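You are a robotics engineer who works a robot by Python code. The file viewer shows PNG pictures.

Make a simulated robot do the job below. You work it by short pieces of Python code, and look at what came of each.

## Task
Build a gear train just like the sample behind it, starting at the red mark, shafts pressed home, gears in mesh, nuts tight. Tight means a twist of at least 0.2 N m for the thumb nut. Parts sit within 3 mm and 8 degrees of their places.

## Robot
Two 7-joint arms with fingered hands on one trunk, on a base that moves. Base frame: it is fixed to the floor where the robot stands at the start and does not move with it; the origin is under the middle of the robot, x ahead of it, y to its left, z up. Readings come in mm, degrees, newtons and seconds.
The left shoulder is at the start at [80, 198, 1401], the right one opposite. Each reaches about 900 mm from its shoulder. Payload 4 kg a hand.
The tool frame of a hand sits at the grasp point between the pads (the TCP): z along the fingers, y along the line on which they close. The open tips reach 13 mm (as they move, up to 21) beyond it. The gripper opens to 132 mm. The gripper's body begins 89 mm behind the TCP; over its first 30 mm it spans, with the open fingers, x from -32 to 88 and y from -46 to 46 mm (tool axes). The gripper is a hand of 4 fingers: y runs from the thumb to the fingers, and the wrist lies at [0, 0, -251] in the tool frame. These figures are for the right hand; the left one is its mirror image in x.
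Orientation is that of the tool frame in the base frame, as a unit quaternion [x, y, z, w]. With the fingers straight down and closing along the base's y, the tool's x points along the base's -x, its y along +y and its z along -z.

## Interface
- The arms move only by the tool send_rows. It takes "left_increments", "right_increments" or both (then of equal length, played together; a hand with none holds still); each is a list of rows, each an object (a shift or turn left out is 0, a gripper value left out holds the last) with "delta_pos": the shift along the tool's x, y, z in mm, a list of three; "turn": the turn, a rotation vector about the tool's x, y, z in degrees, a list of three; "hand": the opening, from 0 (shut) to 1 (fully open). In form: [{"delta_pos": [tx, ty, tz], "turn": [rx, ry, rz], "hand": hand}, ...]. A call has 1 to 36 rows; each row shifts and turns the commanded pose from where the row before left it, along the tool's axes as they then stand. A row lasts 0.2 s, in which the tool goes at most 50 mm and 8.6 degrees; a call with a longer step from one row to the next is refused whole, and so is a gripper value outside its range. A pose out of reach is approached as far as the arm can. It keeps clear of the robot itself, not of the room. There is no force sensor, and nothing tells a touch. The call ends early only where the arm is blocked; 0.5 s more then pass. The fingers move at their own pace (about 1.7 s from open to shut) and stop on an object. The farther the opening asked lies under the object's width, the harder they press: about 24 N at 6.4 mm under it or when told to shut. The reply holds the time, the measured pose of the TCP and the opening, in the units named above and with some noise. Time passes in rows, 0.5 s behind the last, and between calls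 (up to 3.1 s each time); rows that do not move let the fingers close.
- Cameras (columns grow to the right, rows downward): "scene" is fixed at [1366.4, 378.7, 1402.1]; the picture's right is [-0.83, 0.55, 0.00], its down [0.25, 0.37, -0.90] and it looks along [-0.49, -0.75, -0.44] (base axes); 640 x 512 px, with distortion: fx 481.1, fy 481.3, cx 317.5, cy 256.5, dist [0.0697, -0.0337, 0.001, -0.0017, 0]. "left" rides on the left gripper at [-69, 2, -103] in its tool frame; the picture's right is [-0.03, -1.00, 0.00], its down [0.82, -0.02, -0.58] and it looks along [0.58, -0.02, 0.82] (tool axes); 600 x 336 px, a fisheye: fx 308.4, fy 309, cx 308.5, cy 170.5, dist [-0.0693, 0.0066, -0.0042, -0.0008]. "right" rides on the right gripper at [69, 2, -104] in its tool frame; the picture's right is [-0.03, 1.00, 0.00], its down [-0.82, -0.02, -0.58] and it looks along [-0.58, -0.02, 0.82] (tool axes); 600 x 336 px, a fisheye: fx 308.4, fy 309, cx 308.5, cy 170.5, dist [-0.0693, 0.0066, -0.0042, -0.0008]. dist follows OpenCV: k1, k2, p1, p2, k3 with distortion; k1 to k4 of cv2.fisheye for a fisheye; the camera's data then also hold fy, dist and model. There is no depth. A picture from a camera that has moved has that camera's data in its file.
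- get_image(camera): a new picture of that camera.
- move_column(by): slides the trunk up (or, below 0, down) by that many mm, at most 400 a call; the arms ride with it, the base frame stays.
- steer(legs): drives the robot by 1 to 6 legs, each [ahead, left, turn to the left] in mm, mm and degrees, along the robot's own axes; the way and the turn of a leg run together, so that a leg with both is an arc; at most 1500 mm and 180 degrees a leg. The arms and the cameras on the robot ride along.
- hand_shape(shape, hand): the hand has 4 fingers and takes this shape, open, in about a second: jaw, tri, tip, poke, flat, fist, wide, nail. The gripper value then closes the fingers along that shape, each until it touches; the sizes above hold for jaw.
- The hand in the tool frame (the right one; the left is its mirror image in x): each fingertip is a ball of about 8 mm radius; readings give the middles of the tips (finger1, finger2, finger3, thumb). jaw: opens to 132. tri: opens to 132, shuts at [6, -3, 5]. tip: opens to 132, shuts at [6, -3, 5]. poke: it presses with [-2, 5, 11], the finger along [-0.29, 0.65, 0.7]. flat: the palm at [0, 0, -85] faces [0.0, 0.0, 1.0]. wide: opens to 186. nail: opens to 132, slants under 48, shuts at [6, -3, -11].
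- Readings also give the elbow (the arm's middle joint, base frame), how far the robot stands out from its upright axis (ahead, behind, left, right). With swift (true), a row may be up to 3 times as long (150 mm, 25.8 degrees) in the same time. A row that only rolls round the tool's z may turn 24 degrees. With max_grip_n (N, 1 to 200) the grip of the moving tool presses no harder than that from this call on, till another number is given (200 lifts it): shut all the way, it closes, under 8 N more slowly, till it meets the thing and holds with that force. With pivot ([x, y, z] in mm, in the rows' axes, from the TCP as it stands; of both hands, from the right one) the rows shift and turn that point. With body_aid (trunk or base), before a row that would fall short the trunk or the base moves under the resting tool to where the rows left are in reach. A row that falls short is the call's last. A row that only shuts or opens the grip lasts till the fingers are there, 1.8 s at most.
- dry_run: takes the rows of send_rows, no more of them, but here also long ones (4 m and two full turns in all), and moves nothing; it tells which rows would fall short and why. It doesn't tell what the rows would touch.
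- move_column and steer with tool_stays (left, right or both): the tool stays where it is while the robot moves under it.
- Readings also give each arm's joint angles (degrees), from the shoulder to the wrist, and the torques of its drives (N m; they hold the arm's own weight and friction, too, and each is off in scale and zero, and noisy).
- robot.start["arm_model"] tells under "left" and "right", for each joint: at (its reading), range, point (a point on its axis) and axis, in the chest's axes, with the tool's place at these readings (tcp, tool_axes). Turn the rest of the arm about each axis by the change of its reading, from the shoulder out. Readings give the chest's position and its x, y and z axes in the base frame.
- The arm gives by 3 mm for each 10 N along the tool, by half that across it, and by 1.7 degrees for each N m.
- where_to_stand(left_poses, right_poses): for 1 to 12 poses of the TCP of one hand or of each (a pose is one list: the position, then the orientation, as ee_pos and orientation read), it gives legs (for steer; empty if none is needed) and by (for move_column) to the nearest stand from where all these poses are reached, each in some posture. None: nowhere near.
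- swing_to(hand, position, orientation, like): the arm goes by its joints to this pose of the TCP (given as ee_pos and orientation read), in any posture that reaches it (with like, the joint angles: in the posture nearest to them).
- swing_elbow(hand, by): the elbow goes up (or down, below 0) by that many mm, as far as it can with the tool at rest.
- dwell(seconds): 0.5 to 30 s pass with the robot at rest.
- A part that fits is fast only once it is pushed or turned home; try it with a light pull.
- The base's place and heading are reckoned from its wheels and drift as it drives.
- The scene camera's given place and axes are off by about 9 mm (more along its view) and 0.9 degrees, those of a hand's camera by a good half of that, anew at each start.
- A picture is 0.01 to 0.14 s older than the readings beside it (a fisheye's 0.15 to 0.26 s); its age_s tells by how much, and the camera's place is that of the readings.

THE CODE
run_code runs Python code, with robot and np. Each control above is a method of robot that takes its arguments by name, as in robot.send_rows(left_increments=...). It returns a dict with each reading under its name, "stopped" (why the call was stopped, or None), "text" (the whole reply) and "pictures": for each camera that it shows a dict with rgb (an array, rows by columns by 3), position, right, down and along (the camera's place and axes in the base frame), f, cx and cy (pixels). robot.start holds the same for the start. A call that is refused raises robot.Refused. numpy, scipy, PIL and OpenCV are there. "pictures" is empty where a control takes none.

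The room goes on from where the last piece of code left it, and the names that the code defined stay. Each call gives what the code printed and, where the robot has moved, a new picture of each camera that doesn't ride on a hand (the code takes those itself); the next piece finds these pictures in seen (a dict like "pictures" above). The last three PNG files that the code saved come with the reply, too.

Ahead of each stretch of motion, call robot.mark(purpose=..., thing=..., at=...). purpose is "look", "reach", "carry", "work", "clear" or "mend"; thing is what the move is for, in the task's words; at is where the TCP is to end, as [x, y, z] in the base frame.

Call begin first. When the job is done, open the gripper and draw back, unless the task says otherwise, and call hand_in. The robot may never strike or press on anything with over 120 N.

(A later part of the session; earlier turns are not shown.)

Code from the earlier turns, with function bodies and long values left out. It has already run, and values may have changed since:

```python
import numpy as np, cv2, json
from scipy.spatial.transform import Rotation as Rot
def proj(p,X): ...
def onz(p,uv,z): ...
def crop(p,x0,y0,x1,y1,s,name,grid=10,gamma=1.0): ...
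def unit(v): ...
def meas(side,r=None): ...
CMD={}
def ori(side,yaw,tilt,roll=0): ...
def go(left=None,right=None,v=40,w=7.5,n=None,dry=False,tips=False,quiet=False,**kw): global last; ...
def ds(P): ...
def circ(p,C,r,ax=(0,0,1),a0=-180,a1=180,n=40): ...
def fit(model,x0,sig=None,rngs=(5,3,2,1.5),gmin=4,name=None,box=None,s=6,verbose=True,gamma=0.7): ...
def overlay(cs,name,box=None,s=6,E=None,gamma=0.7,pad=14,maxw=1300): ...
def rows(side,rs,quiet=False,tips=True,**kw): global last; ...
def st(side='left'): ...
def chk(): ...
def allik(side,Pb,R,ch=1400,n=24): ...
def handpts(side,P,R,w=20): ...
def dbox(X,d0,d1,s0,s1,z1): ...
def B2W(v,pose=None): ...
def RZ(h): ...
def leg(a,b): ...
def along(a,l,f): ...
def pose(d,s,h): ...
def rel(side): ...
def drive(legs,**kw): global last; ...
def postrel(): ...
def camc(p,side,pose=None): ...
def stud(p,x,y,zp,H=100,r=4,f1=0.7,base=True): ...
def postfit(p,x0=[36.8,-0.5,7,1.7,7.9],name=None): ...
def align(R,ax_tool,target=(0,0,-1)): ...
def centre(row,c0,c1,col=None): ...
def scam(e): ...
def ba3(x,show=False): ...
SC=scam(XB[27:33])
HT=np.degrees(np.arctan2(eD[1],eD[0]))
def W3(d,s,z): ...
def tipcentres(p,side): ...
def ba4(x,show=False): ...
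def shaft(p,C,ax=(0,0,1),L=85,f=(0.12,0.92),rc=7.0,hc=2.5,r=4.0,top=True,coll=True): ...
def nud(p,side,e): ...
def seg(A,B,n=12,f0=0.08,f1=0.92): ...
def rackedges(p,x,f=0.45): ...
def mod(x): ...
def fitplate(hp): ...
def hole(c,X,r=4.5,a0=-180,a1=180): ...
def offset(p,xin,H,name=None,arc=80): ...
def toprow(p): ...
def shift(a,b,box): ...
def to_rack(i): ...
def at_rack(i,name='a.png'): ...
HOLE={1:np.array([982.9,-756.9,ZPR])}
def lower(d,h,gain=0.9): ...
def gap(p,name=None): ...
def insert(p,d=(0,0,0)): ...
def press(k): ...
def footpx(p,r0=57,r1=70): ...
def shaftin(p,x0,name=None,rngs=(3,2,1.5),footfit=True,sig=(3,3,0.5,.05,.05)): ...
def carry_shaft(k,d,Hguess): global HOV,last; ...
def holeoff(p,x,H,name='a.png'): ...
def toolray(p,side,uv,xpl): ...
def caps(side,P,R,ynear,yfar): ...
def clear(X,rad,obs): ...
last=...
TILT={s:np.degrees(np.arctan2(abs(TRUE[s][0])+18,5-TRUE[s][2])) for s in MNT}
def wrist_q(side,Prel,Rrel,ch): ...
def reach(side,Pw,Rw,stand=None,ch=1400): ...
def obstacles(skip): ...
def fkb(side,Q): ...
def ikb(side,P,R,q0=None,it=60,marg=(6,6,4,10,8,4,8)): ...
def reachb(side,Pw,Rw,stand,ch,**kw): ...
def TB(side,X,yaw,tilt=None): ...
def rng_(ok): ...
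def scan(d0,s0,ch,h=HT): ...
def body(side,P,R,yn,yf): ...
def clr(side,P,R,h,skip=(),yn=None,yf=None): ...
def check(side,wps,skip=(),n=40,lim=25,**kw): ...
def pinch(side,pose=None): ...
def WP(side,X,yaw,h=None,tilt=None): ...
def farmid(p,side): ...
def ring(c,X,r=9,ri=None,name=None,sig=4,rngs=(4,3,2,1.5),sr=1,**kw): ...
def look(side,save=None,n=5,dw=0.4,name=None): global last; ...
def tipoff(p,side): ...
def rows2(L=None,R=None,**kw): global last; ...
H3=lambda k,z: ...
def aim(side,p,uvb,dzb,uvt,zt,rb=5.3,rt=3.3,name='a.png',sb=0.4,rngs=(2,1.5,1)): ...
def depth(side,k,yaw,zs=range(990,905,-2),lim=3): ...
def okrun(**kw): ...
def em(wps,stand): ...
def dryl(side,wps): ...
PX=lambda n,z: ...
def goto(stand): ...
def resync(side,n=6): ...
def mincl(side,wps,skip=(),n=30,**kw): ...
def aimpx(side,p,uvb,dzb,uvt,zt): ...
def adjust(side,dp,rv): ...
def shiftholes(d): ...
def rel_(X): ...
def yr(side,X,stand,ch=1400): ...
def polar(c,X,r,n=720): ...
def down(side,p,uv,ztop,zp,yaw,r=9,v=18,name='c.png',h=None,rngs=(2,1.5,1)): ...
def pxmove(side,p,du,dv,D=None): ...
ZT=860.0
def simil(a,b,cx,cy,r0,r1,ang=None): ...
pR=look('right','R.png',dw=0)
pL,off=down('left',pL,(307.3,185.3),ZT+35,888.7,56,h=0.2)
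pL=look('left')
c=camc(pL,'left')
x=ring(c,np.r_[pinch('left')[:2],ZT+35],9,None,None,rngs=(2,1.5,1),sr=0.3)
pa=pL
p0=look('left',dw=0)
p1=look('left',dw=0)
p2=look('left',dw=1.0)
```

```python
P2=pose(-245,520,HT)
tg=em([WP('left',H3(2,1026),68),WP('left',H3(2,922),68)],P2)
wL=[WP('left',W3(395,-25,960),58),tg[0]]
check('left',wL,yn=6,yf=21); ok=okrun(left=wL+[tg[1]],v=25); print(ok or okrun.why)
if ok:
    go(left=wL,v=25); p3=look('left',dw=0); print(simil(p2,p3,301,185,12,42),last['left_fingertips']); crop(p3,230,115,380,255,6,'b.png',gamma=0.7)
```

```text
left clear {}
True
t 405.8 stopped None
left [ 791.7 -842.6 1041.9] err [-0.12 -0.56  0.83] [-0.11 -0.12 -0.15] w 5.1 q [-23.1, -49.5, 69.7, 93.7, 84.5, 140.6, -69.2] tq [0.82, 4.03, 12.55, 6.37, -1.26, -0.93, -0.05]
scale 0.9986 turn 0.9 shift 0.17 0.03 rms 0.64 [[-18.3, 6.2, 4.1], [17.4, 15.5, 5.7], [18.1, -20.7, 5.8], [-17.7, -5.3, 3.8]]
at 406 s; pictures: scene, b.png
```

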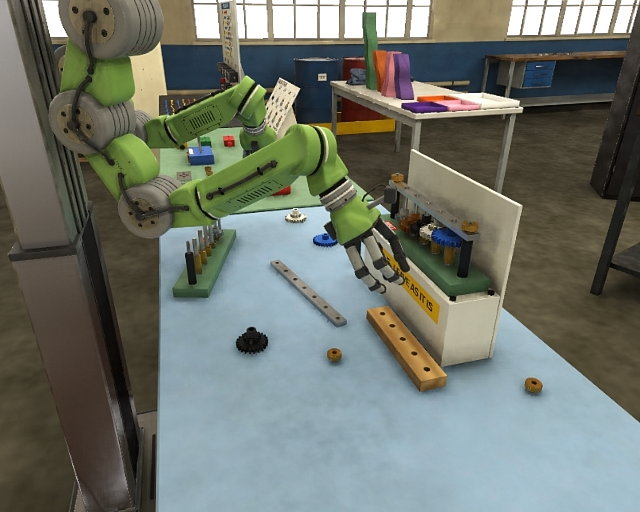

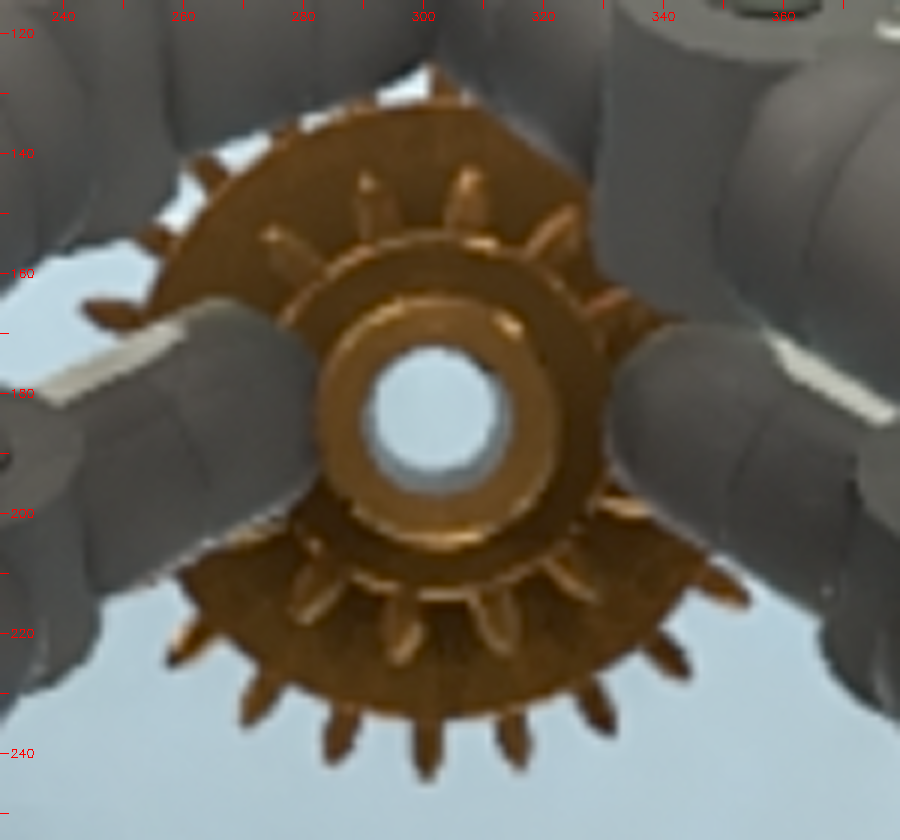

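```python
goto(P2)
pL=look('left','L.png'); crop(pL,230,115,380,255,6,'a.png',gamma=0.7); print(simil(p3,pL,301,185,12,42),meas('left')[0]-CMD['left'][0],meas('right')[0]-CMD['right'][0],pinch('left'),HOLE[2])
```

```text
stopped None pose 1429.4 -591.8 163.8 ds [-241.45  519.59] t 408.2
scale 0.9990 turn 0.1 shift 0.06 0.09 rms 0.52 [ 3.49 -2.66 -1.97] [ 2.49 -1.14 -1.59] [1006.56 -712.1  1026.  ] [1010.37 -713.68  879.  ]
at 409 s; pictures: scene, L.png, a.png
```

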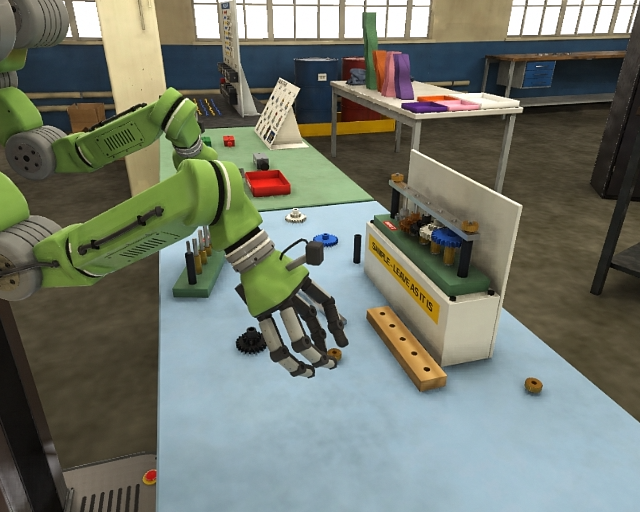

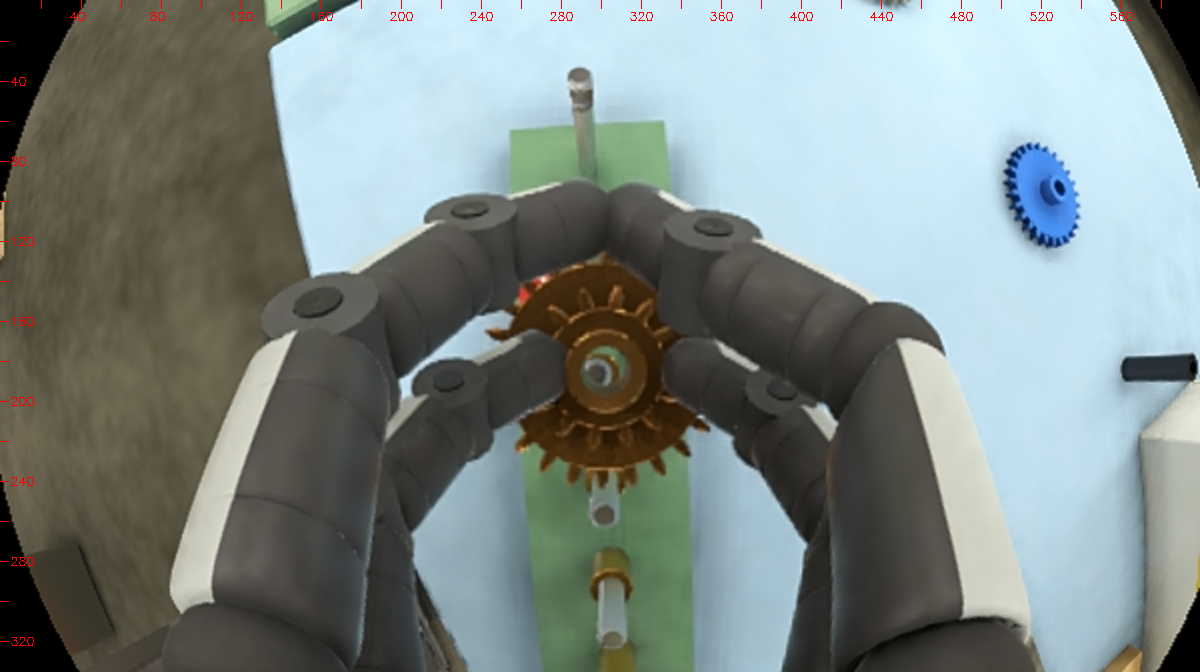

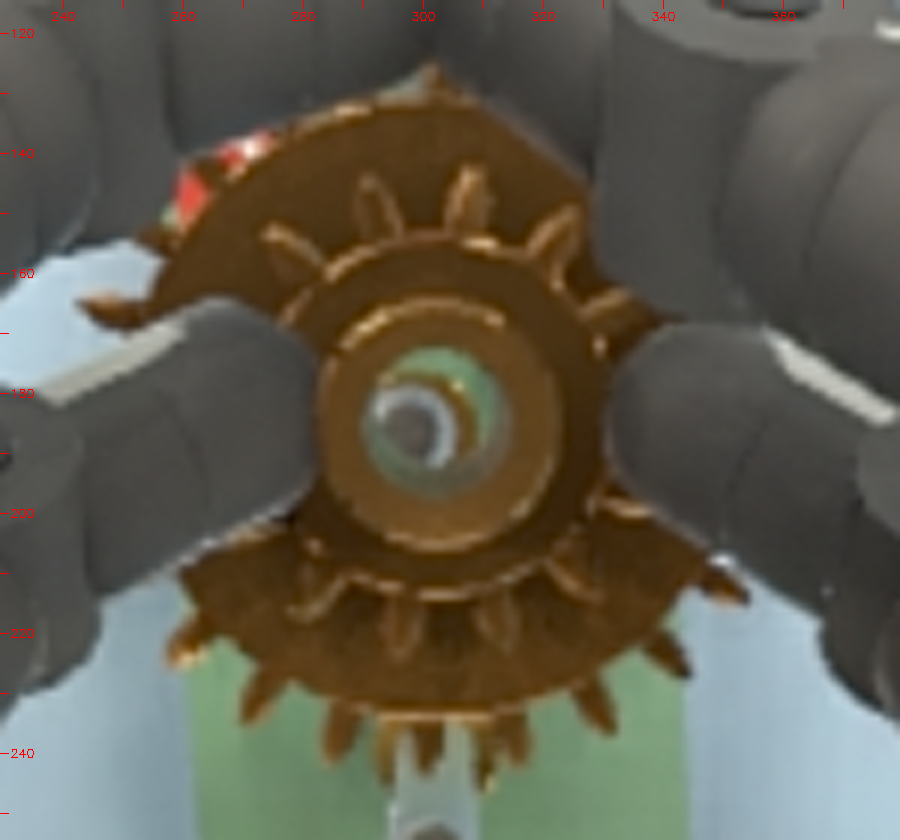

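```python
def phase(c,X,r,N,arcs=None,col=None,sign=1,n=1440,show=False):
    """azimuth (deg) of a tooth, from the N-th harmonic round the circle; col: weights that make a tooth positive"""
    if 'fl' not in c: c['fl']=c['rgb'].astype(np.float32)
    tot=0; out={}
    for rr in np.atleast_1d(r):
        a,v=polar(c,X,rr,n); g=v@np.array(col,float); A=np.degrees(a)
        for a0,a1 in (arcs or [(0,360)]):
            t=((A-a0)%360)/(a1-a0); m=t<1; w=np.where(m,np.sin(np.pi*np.clip(t,0,1))**0.5,0) if arcs else np.ones(n); gm=(g*w).sum()/w.sum()
            for k in np.atleast_1d(N): out[k]=out.get(k,0)+((g-gm)*w*np.exp(1j*k*a)).sum()/w.sum()
    res={int(k):(round(abs(z),1),round(float(np.degrees(np.angle(z))/k),2)) for k,z in out.items()}
    return res
def teeth(c,X,rt,N,ph,name,s=8,extra=()):
    a=np.radians(ph+360/N*np.arange(N)); cs=[(c,np.array(X)+np.linspace(rt-5,rt,4)[:,None]*[np.cos(t),np.sin(t),0]) for t in a]+list(extra); overlay(cs,name,s=s)
cG=camc(pR,'right'); G=onz(cG,(309,181.3),903)
x=ring(cG,G,13.8,None,None,rngs=(2,1.5,1),sr=0.5); G=np.r_[x[:2],903]
print(phase(cG,G,[16,17,18],range(12,18),col=(1,-1,0)))
ph=phase(cG,G,[16,17,18],14,col=(1,-1,0))[14][1]; teeth(cG,G,20,14,ph,'a.png',s=12)
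T1=onz(cG,(307.7,181.3),970); T2_=onz(cG,(321.5,263),970); T3=onz(cG,(332.5,328.5),970); print(T1,T2_,T3,np.linalg.norm(T2_-T1),np.linalg.norm(T3-T2_),np.degrees(np.arctan2(*(T2_-T1)[1::-1])),np.degrees(np.arctan2(*(T3-T1)[1::-1])))
c=camc(p3,'left'); zb=pinch('left',p3['cmd'])[2]-19; B=onz(c,(301.5,183.2),zb); yw=HT+68
print(phase(c,B,[28,29,30],range(22,27),arcs=[(yw+180-50,yw+180+50)],col=(1,0,-1)))
pb=phase(c,B,[28,29,30],24,arcs=[(yw+180-50,yw+180+50)],col=(1,0,-1))[24][1]; teeth(c,B,32,24,pb,'b.png',s=6)
```

```text
fit [ 982.81 -754.71   14.13] sd [0.24 0.19 0.15] rms 0.32
{12: (np.float64(2.6), -12.47), 13: (np.float64(5.1), -9.2), 14: (np.float64(12.1), 1.81), 15: (np.float64(3.4), -8.2), 16: (np.float64(1.8), 5.81), 17: (np.float64(1.2), 3.88)}
[ 983.07 -755.02  970.  ] [1009.58 -715.18  970.  ] [1034.56 -677.84  970.  ] 47.84980744543892 44.926940719961166 56.36387594660939 56.295824203932725
{22: (np.float64(39.6), 3.47), 23: (np.float64(52.6), 5.45), 24: (np.float64(57.0), 7.31), 25: (np.float64(51.1), -5.35), 26: (np.float64(36.9), -3.16)}
at 409 s; pictures: a.png, b.png
```

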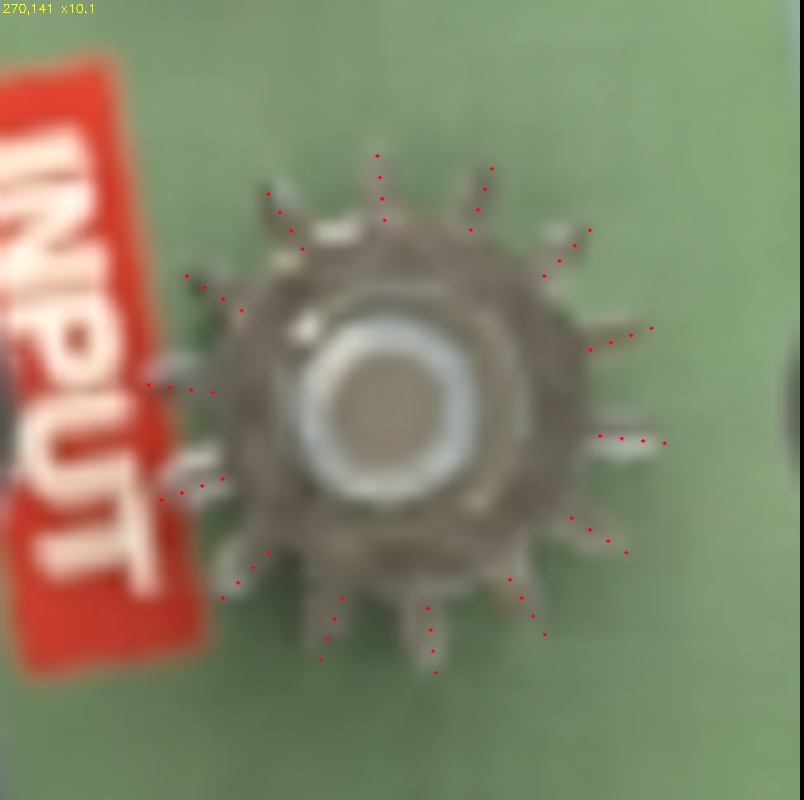

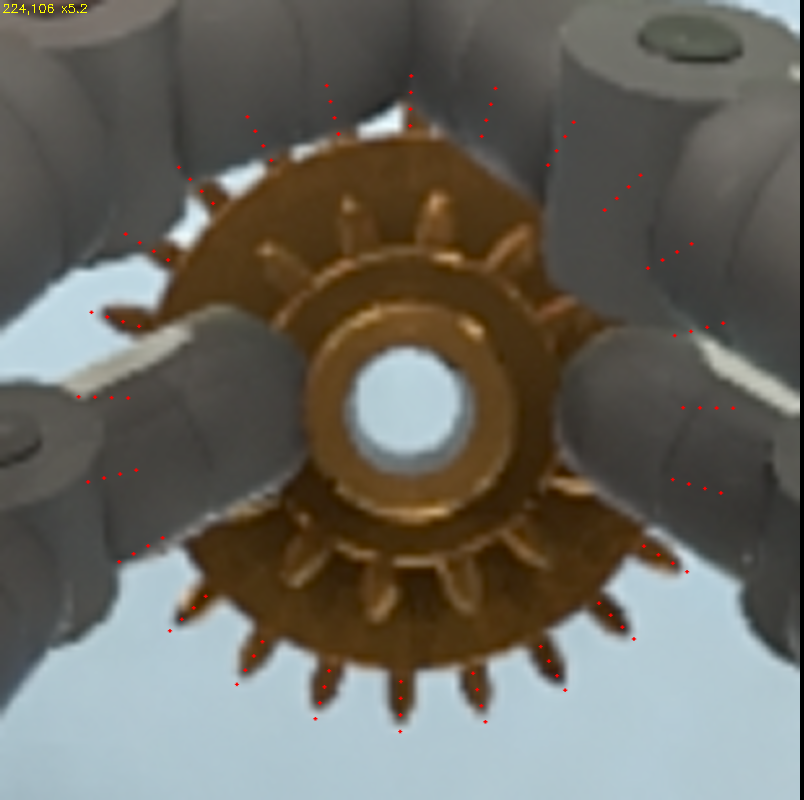

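```python
wrap=lambda a,m=360:(a+m/2)%m-m/2
def yawof(R): return np.degrees(np.arctan2(R[1,2],R[0,2]))
a1=wrap(ph-56.33,360/14)
c=camc(pL,'left'); crop(pL,280,235,330,330,8,'b.png')
TA=onz(c,(289.5,37.5),981); T3=onz(c,(301.7,257.3),970); T4=onz(c,(306,319.5),970); T2_=onz(c,(297.5,185.8),970)
az=lambda v: np.degrees(np.arctan2(v[1],v[0])); print(az(T4-TA),az(T4-T2_),az(T3-T2_),az(T2_-TA),np.linalg.norm((T3-T2_)[:2]),np.linalg.norm((T4-T3)[:2]),np.linalg.norm((T2_-TA)[:2]))
phi=az(T4-TA); pbn=pb+wrap(yawof(pL['cmd'][1])-yawof(p3['cmd'][1]))-0.1
a2=wrap(pbn-(phi+180),15); e=wrap(14*a1+24*a2-180); print('a1',a1,'a2',a2,'mesh error',e,'turn',-e/24,-(e-np.sign(e)*360)/24,'yaw now',wrap(yawof(CMD['left'][1])-HT))
```

```text
56.20000866621907 56.11993960903957 56.0336565462461 56.27577877584046 45.35606710138476 44.793809927140444 95.26457281887154
a1 -3.091428571428562 a2 -4.390008666219046 mesh error 31.359792010743035 turn -1.3066580004476265 13.693341999552374 yaw now 67.86557146257144
at 409 s; pictures: b.png
```

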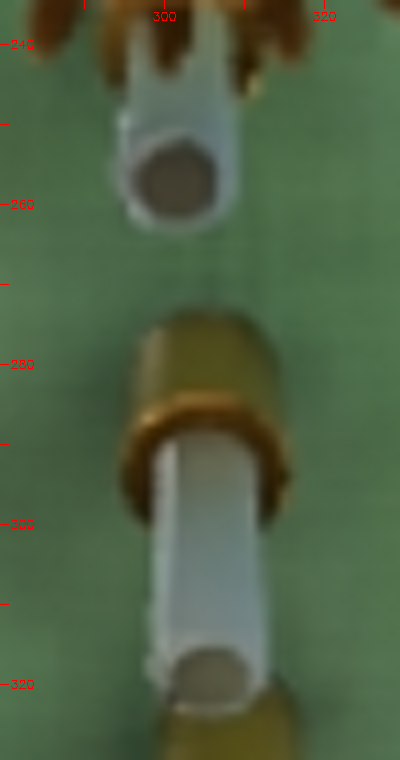

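```python
def intool(side,p,uv,dz):
    c=camc(p,side); P,R=p['cmd']; return R.T@(onz(c,uv,pinch(side,p['cmd'])[2]-dz)-P)
def put(Bt,X,R,h=None): return (np.array(X,float)-R@Bt,R,h)
Bt=intool('left',pL,(301.7,182.6),30)
Rn=ori('left',yawof(CMD['left'][1])-1.3,TILT['left']-2)
print(np.degrees(Rot.from_matrix(Rn@CMD['left'][1].T).as_rotvec()))
go(left=[put(Bt,np.r_[T2_[:2],977],Rn)],v=7)
pL=look('left'); crop(pL,265,148,340,222,10,'a.png',gamma=0.7)
```

```text
[ 1.56 -1.25 -1.3 ]
t 410.1 stopped None
left [1002.4 -726.2 1020.5] err [ 0.54 -4.56 -1.23] [-0.24 -0.19 -0.08] w 5.1 q [-21.2, -48.4, 64.7, 96.2, 90.8, 136.0, -66.8] tq [0.39, 3.35, 11.88, 7.0, -1.12, -0.99, 0.04]
at 411 s; pictures: scene, a.png
```

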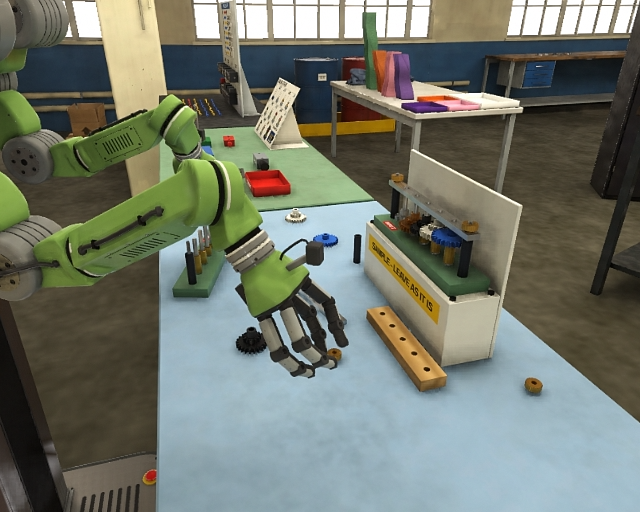

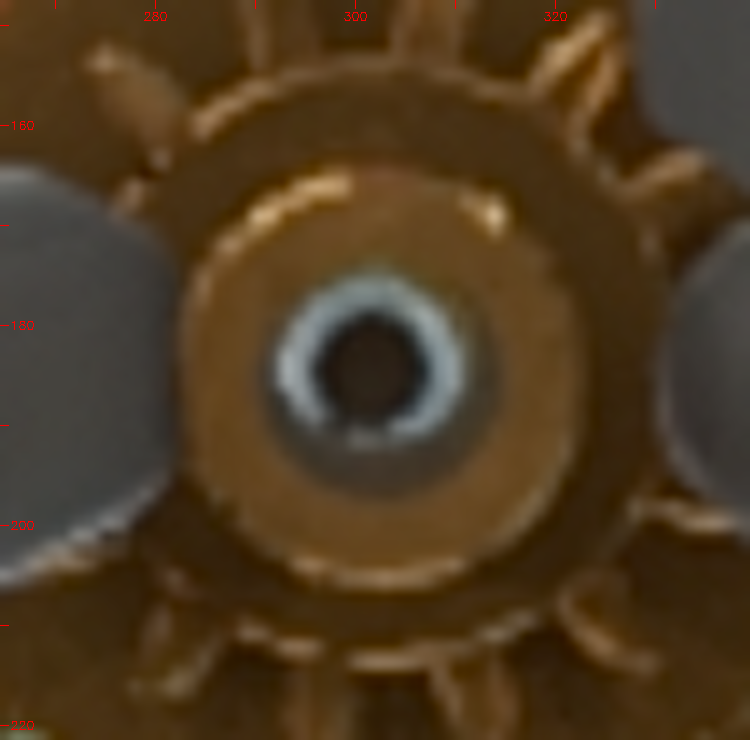

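```python
d=aimpx('left',pL,(301.7,182.7),30,(301.6,184.4),971)
rows('left',[([*(d*0.9),-3],None)]+[([0,0,-z],None) for z in (4,6,8,12,14,11,7,3)],tips=False)
pL=look('left','L.png'); crop(pL,215,85,385,255,5,'a.png',gamma=0.6); print(pinch('left'),HOLE[2],simil(p3,pL,301,185,22,42))
```

```text
shift [0.75 0.79]
t 412.7 stopped None
left [1003.9 -723.6  951.9] err [ 1.36 -2.67 -1.83] [-0.27 -0.2  -0.18] w 5.0 q [-21.8, -42.7, 51.4, 94.7, 99.4, 124.3, -53.1] tq [-0.1, 3.69, 11.21, 7.0, -0.53, -0.61, -0.03]
[1009.8  -712.54  939.03] [1010.37 -713.68  879.  ] scale 0.9973 turn 0.6 shift -0.85 -0.43 rms 0.66
at 413 s; pictures: scene, L.png, a.png
```

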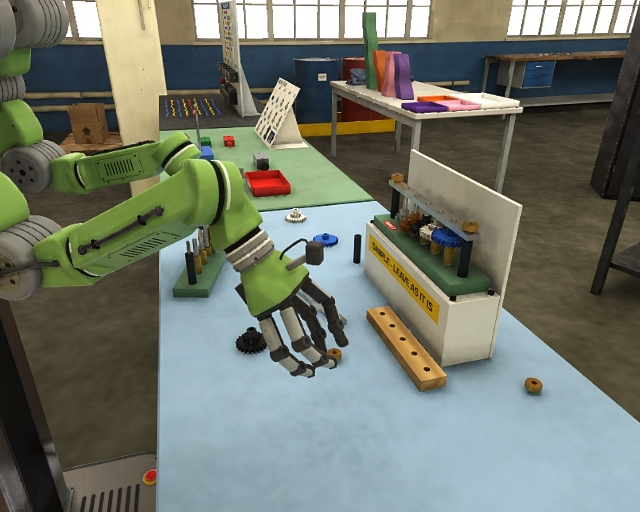

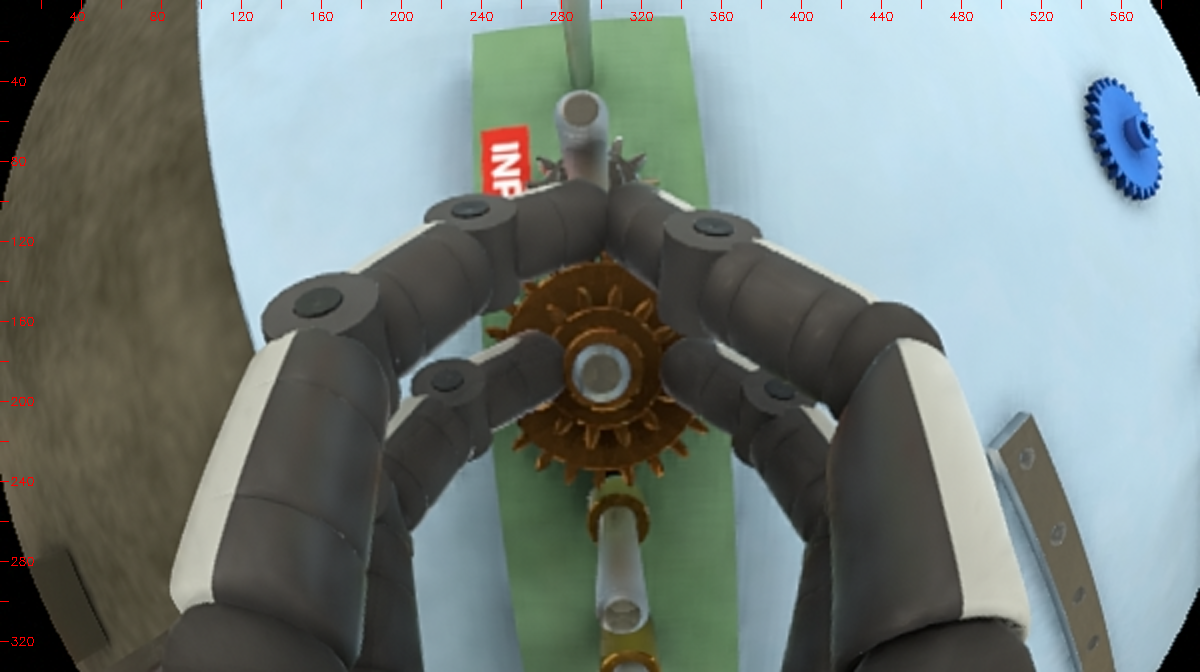

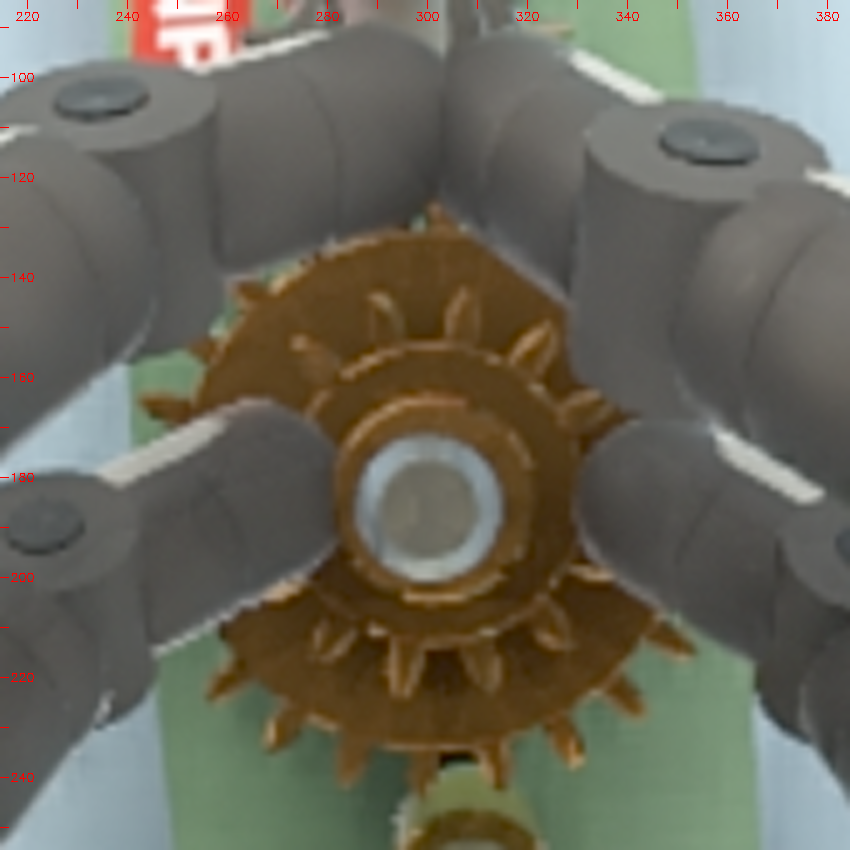

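```python
pq=pL
rows('left',[([0,0,-z],None) for z in (3,3,3,3)],tips=True)
pL=look('left'); crop(pL,215,45,385,275,4,'a.png',gamma=0.6); print(simil(pq,pL,301,185,22,55)); st('left')
```

```text
t 414.3 stopped None
left [1004.5 -725.7  941.3] err [ 1.96 -4.77 -0.43] [-0.27 -0.2  -0.18] w 4.7 q [-21.5, -42.1, 49.6, 94.5, 101.0, 122.1, -51.1] tq [0.39, 2.35, 10.02, 7.04, -1.16, -0.69, -0.03]
  tips tri [[-18.3, 6.2, 4.1], [17.4, 15.5, 5.7], [17.7, -21.2, 5.5], [-17.7, -5.3, 3.8]]
scale 0.9976 turn -0.1 shift 0.44 0.04 rms 0.53
t 414.8 cam-tool [1005.22 -725.    942.43] rd-cmd [ 2.06 -4.77 -0.53] tq [0.38, 2.41, 9.98, 6.58] w 4.7 tipz [4.1, 5.7, 5.5, 3.8] ch 1402.7
at 415 s; pictures: scene, a.png
```

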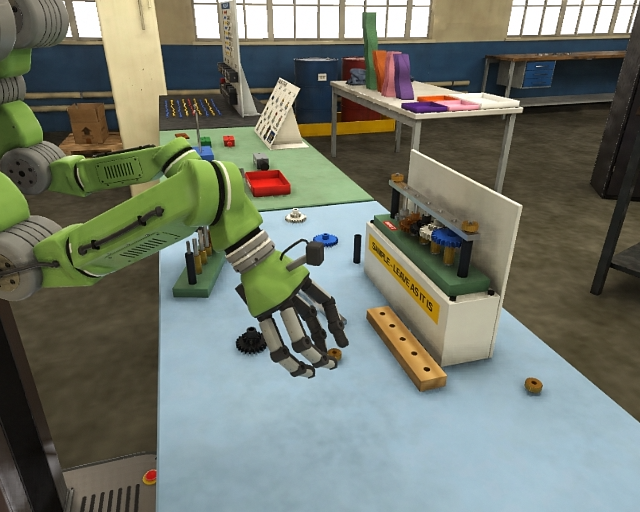

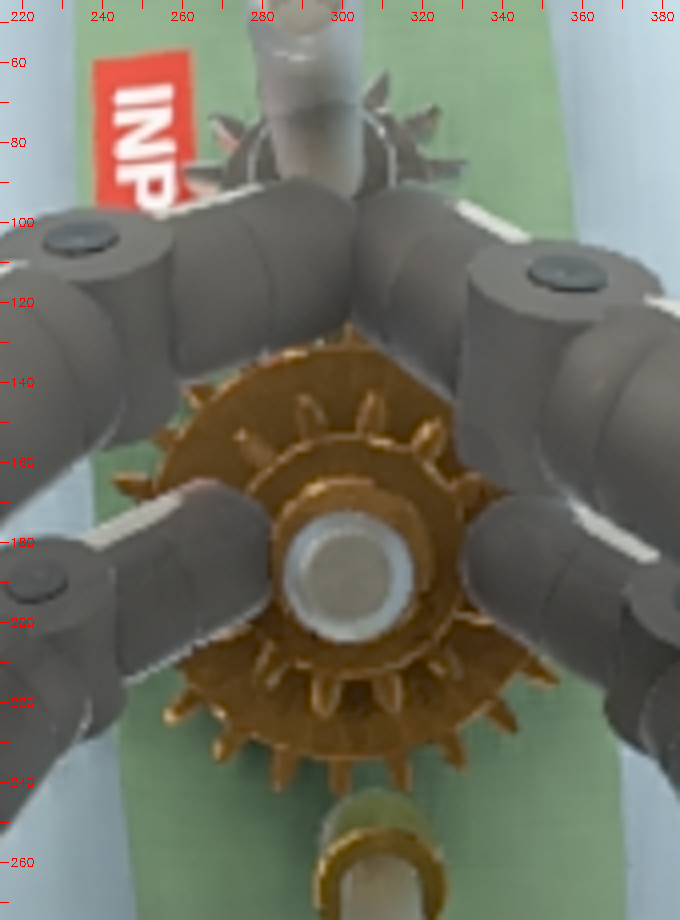

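```python
adjust('left',[1.7,-3.8,-0.8],[-0.25,-0.2,-0.14]); adjust('right',[2.3,-1.0,-1.0],[0,-0.05,0.1])
shiftholes(pinch('left')[:2]-HOLE[2][:2])
robot.mark(purpose='clear',thing='brown gear',at=(CMD['left'][0]+[0,0,70]).tolist())
rows('left',[(None,0.26),([0,0,10],None),([0,0,22],None),([0,0,24],None),([0,0,15],None)],quiet=True)
pL=look('left','L.png',n=8); crop(pL,240,85,370,245,6,'a.png',gamma=0.7); pM2=pL
```

```text
at 418 s; pictures: scene, L.png, a.png
```

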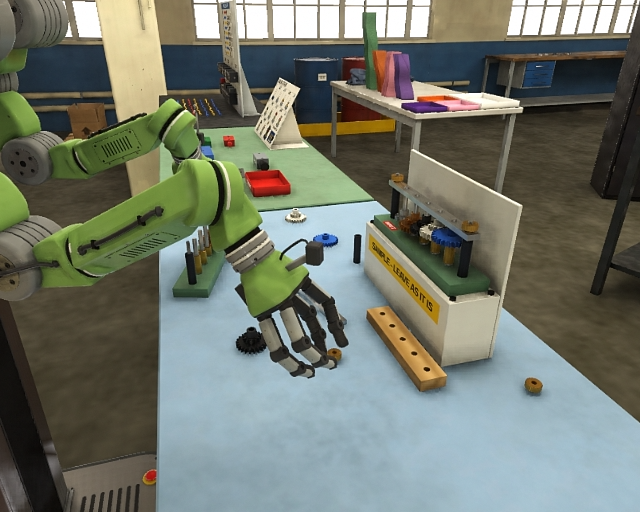

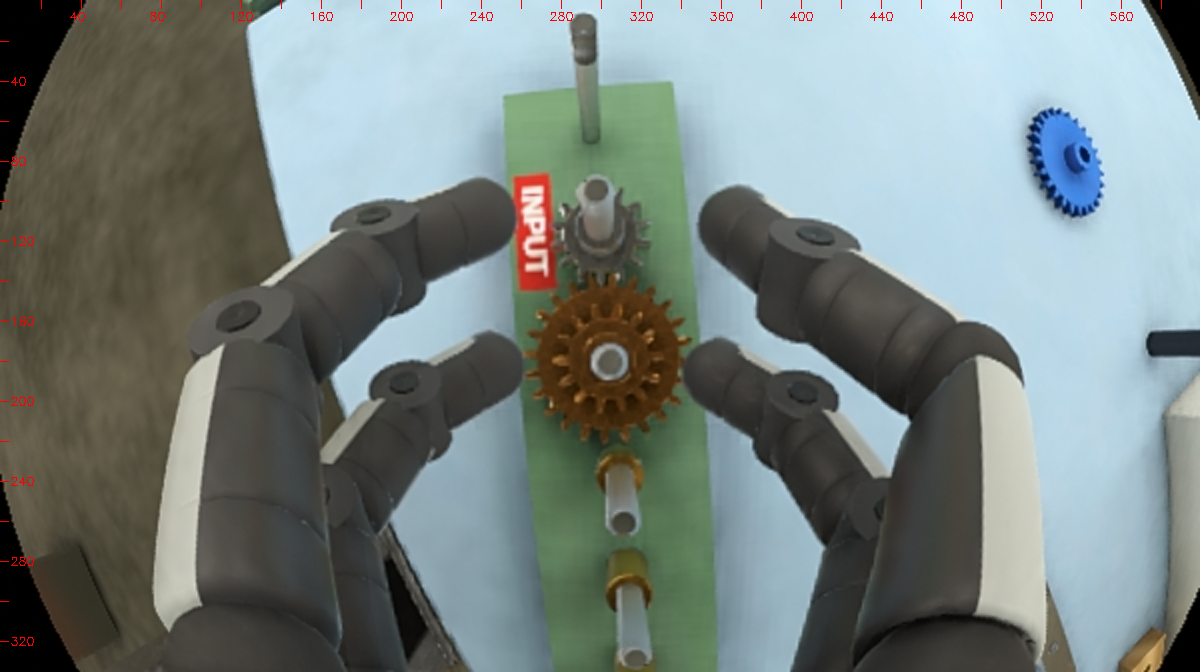

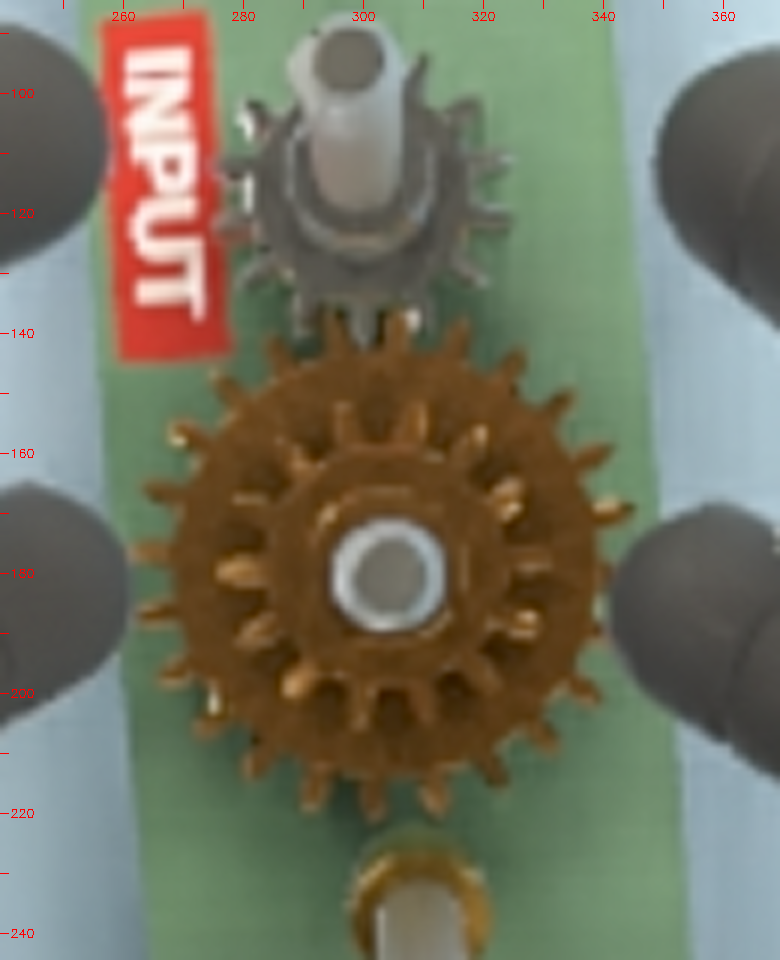

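```python
c=camc(pM2,'left'); print(c['position'])
def flat(c,uv,z,name=None):
    X=onz(c,uv,z); x=fit(lambda x:[(c,circ(c,np.array([x[0],x[1],z]),x[2],n=24))],[X[0],X[1],3.3],[1,1,0.4],rngs=(1.5,1),verbose=False,name=name); return np.r_[x[:2],z]
Ts=[flat(c,uv,970) for uv in ((297.5,94.3),(304.3,180.3),(311.7,261),(318.5,329))]; print([np.linalg.norm(Ts[i+1]-Ts[i]).round(2) for i in range(3)])
def rootarcs(c,X,r,N,ph,arcs=None,f=0.22):
    out=[]
    for k in range(N):
        a=ph+(k+0.5)*360/N
        if arcs and not any((a-a0)%360<a1-a0 for a0,a1 in arcs): continue
        t=np.radians(a+np.linspace(-f,f,4)*360/N); out.append((c,np.array(X)+r*np.c_[np.cos(t),np.sin(t),0*t]))
    return out
Bc=np.r_[Ts[1][:2],903]; Gc=np.r_[Ts[0][:2],900]
pb=phase(c,Bc,[28,29,30],24,col=(1,-1,0))[24][1]; pg=phase(c,Gc,[16,17,18],14,arcs=[(56+30,56+80),(56+80,56+130),(56-130,56-30)],col=(1,-1,0))[14][1]; print(pb,pg)
m=lambda x: rootarcs(c,[x[0],x[1],x[2]],26.6,24,pb,[(236+30,236+330)])+rootarcs(c,[x[3],x[4],x[5]],14.1,14,pg,[(56+25,56+140),(56-140,56-25)])
x=fit(m,[*Bc,*Gc],[1,1,20,0.5,0.5,20],rngs=(2,1.5,1),name='a.png',s=7); print(x[:2]-Bc[:2],x[3:5]-Gc[:2])
```

```text
[1007.72 -718.55 1132.12]
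[np.float64(46.44), np.float64(43.78), np.float64(43.82)]
3.69 3.69
fit [1010.13 -717.45  902.31  983.93 -755.62  902.13] sd [0.13 0.14 0.78 0.21 0.28 2.07] rms 0.33
[ 0.46 -0.6 ] [ 0.19 -0.24]
at 418 s; pictures: a.png
```

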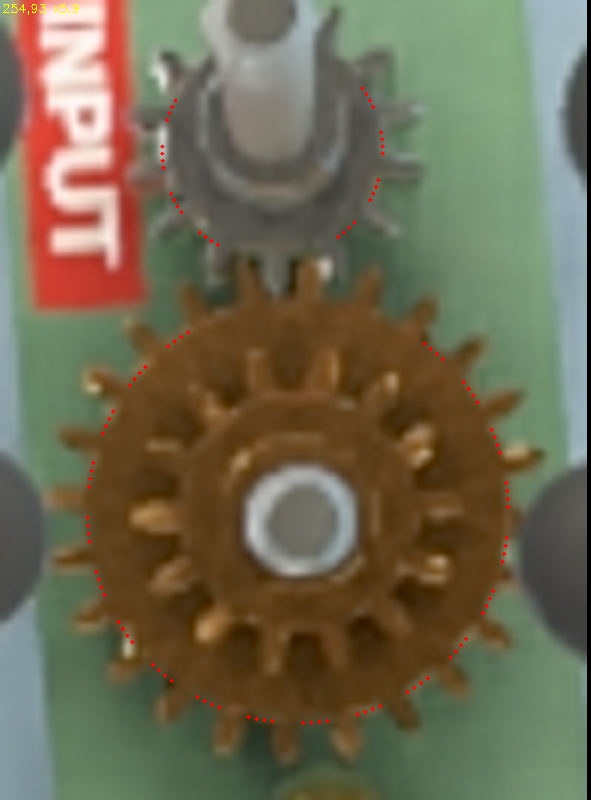

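```python
Pc=np.r_[x[:2],913]; r_=phase(c,Pc,[16,17,18],14,col=(1,1,0)); pp=r_[14][1]; print(r_); teeth(c,Pc,20,14,pp,'a.png',s=12)
phi=az(Ts[3]-Ts[0]); print(phi,az(Ts[2]-Ts[1])); A1=wrap(pp-az(Ts[2]-Ts[1]),360/14); print('a1',A1)
print(ds(onz(SC,(251.5,342),ZT+5)))
BK=W3(163,692,ZT)
for y in (-40,-30,-20):
    wL=[WP('left',W3(175,400,1025),35,0.22),WP('left',W3(185,600,1010),-12),WP('left',BK+[0,0,78],y,0.2)]
    print(y,okrun(left=wL+[WP('left',BK+[0,0,28],y)],v=36,w=7) or okrun.why[:170]); check('left',wL+[WP('left',BK+[0,0,28],y)])
```

```text
{14: (np.float64(65.3), -10.53)}
56.17006163163001 56.316450614561916
a1 10.296406528295233
[164.84 694.85]
-40 True
left clear {'table': (20.0, 39)}
-30 True
left clear {'table': (20.0, 39)}
-20 True
left clear {'table': (20.0, 39)}
at 418 s; pictures: scene, a.png
```

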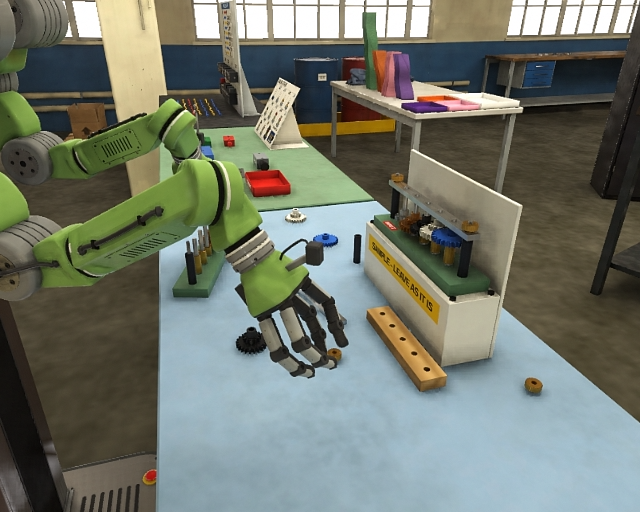

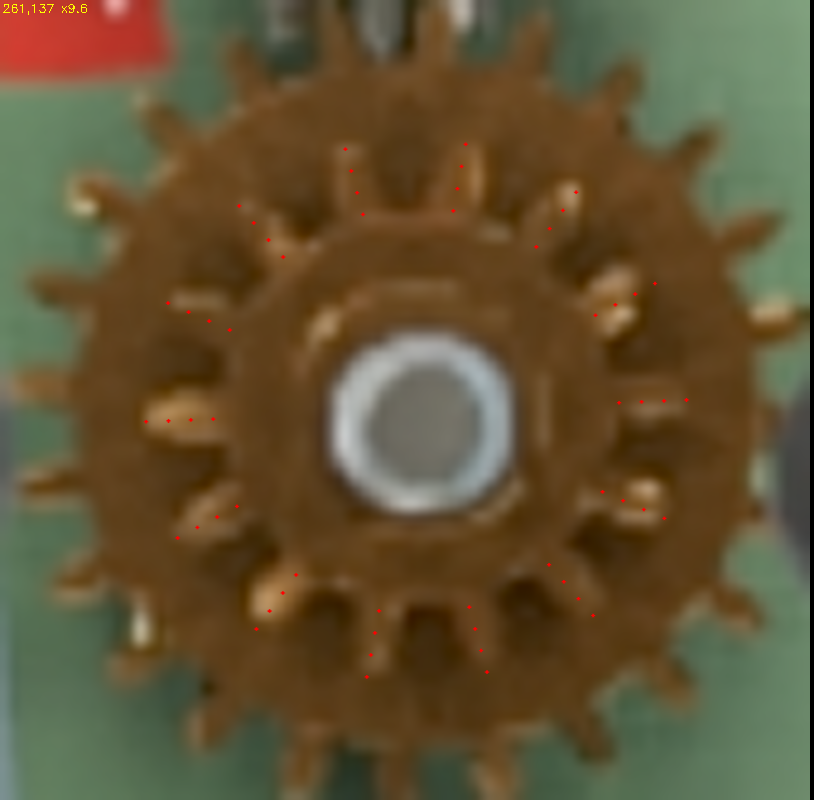

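```python
robot.mark(purpose='reach',thing='black gear',at=TB('left',BK+[0,0,29],HT-20)[0].tolist())
go(left=wL,v=36,w=7); print(rel_(last['left_elbow'])); pL=look('left','L.png'); crop(pL,245,125,365,245,7,'a.png',gamma=0.5)
```

```text
t 421.9 stopped None
left [1079.9 -306.4  953.3] err [-0.17  1.35  0.23] [-0.02 -0.09  0.18] w 26.4 q [-59.7, -14.6, 44.0, 74.9, 129.7, 88.8, -75.9] tq [-0.04, 8.56, 13.23, 6.83, -0.53, -0.58, -0.05]
[ 115.  141. 1112.]
at 422 s; pictures: scene, L.png, a.png
```

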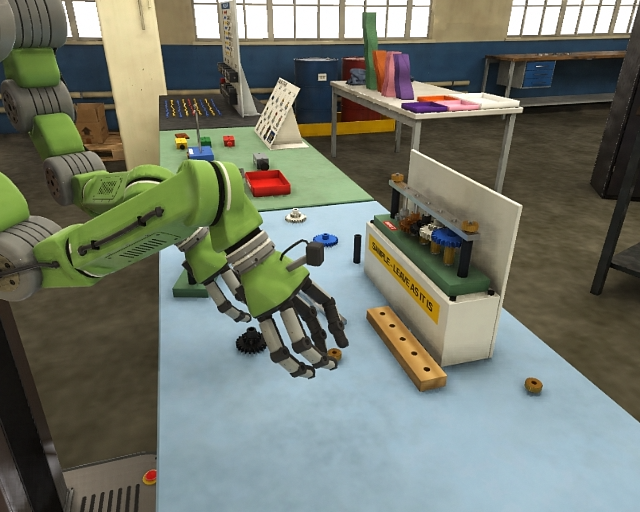

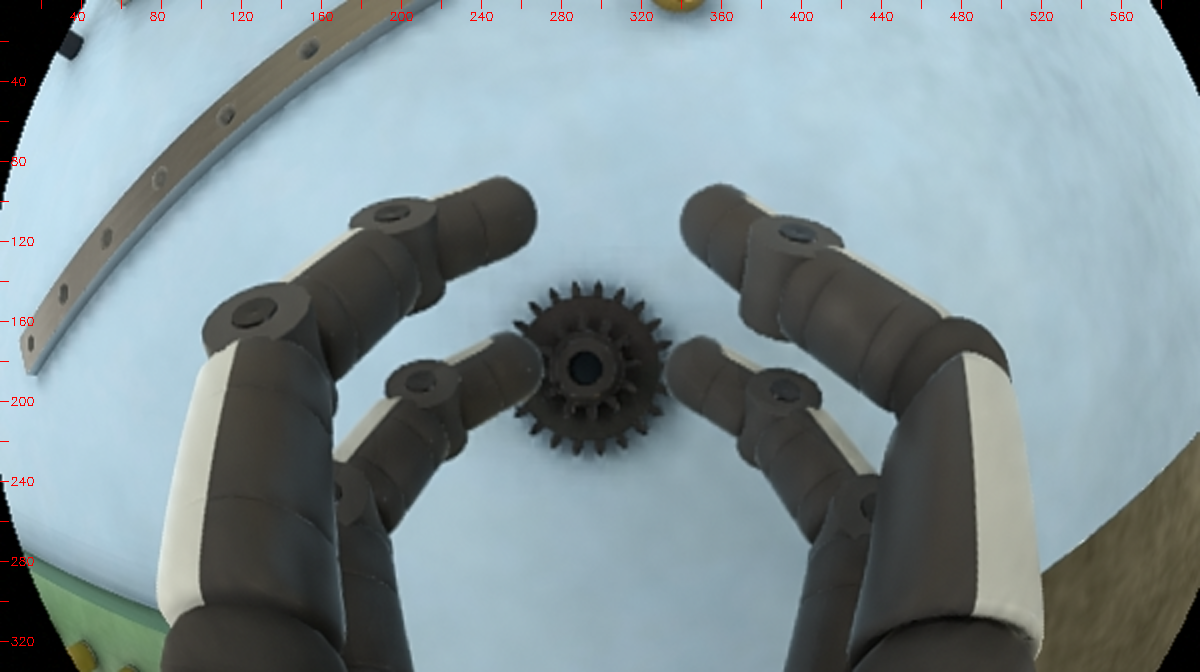

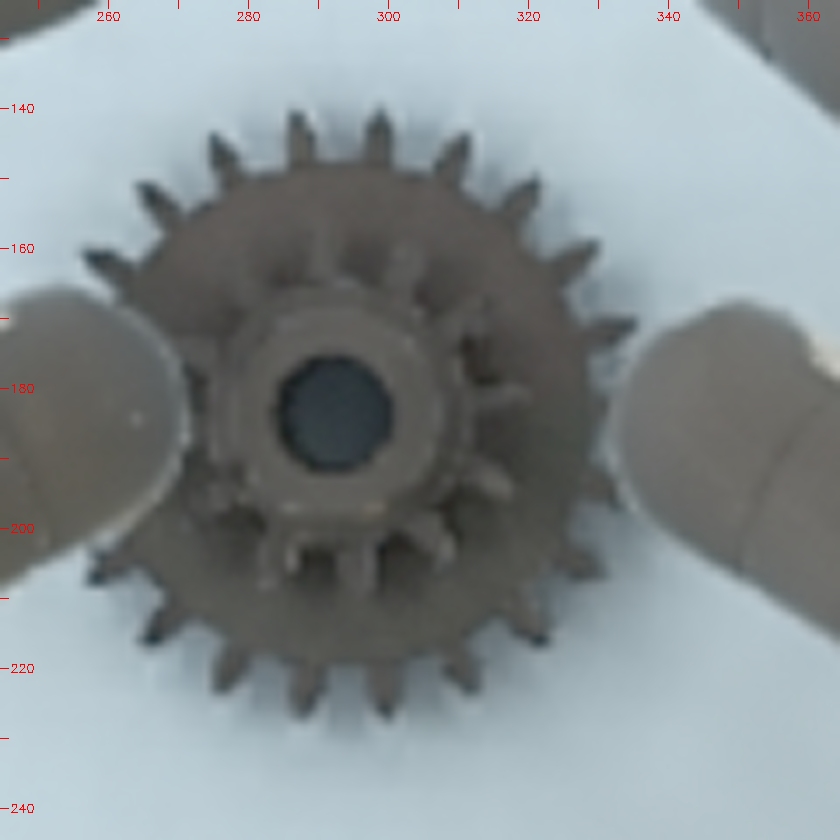

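```python
def gearfit(c,uv,z,N,arcs,col,name=None,s=5,sz=15,verbose=True):
    rr=1.25*N-3.4; X=onz(c,uv,z)
    for it in range(2):
        ph_=phase(c,X,[rr+1.5,rr+2.5,rr+3.5],N,arcs=arcs,col=col)[N][1]
        X=fit(lambda x:rootarcs(c,x,rr,N,ph_,arcs),X,[2,2,sz],rngs=(2.5,1.5,1) if it==0 else (1.5,1),name=name if it else None,s=s,verbose=False)
    ph_=phase(c,X,[rr+1.5,rr+2.5,rr+3.5],N,arcs=arcs,col=col)[N][1]
    if verbose: print('gear',X,'D %.1f'%(c['position'][2]-X[2]),'phase',ph_,'sd',fit.sd,'rms %.2f'%fit.rms)
    return X,ph_
def arcs_(p,half=52,back=52): y=yawof(p['cmd'][1]); return ([(y-half,y+half)] if half else [])+[(y+180-back,y+180+back)]
print('brown at grip'); Xb,_=gearfit(camc(pa,'left'),(301.5,184.5),868,24,arcs_(pa),(1,-1,0)); print(Xb[2]-pinch('left',pa['cmd'])[2])
c=camc(pL,'left'); X,ph_=gearfit(c,(293.6,183.5),868,22,arcs_(pL,60,60),(-1,-1,-1),'a.png'); print(X[2]-pinch('left')[2])
```

```text
brown at grip
gear [ 630.53 -970.75  869.12] D 154.2 phase -4.76 sd [0.12 0.14 0.43] rms 0.29
-19.278880626337696
gear [1084.26 -318.32  870.65] D 202.3 phase 6.58 sd [0.12 0.13 0.66] rms 0.21
-67.34654258660885
at 422 s; pictures: a.png
```

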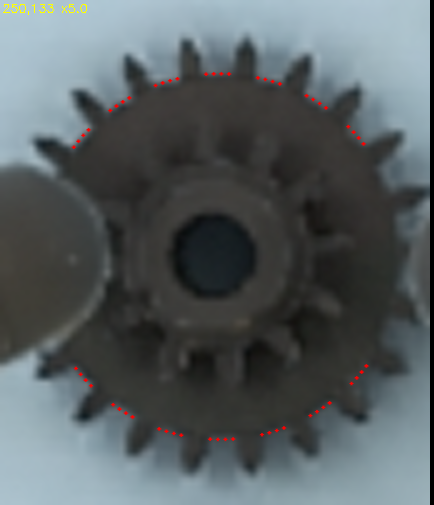

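```python
def lowerto(side,X,zp,yaw,h=None,v=18):
    z0=pinch(side)[2]; w=[WP(side,np.r_[X[:2],min(z0-3,zp+20)],yaw,h),WP(side,np.r_[X[:2],zp],yaw)]
    if not okrun(**{side:w},v=v): print(okrun.why); return
    go(**{side:w},v=v)
def offs(side,p,X):
    R=p['cmd'][1]; off=X[:2]-pinch(side,p['cmd'])[:2]; f=unit(np.r_[R[:2,2],0])[:2]; print('off',off,'fwd %.2f lat %.2f'%(off@f,off@R[:2,1]),'depth %.1f'%(pinch(side,p['cmd'])[2]-X[2])); return off
st('left'); lowerto('left',X,889.2,-20,0.2)
pL=look('left'); c=camc(pL,'left'); X,ph_=gearfit(c,proj(c,X),X[2],22,arcs_(pL),(-1,-1,-1),'a.png'); off=offs('left',pL,X); st('left'); print(farmid(pL,'left')[0])
```

```text
t 422.4 cam-tool [1081.57 -306.28  954.38] rd-cmd [-0.17  1.35  0.33] tq [0.3, 8.83, 12.86, 6.39] w 26.4 tipz [4.7, 4.5, 5.3, 4.7] ch 1402.2
t 423.7 stopped None
left [1077.1 -310.9  904.6] err [1.23 0.98 0.33] [-0.1  -0.22  0.44] w 26.4 q [-58.9, -13.1, 38.2, 71.9, 132.4, 80.0, -70.0] tq [0.34, 8.56, 12.23, 6.68, -0.43, -0.64, -0.04]
gear [1084.62 -317.84  868.96] D 155.2 phase 6.54 sd [0.09 0.1  0.41] rms 0.25
off [0.36 0.48] fwd -0.01 lat -0.60 depth 20.2
t 424.2 cam-tool [1076.23 -311.6   904.17] rd-cmd [1.13 0.78 0.03] tq [0.5, 9.07, 12.09, 6.26] w 26.4 tipz [4.7, 4.5, 5.3, 4.7] ch 1402.2
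[301.33 185.21]
at 424 s; pictures: scene, a.png
```

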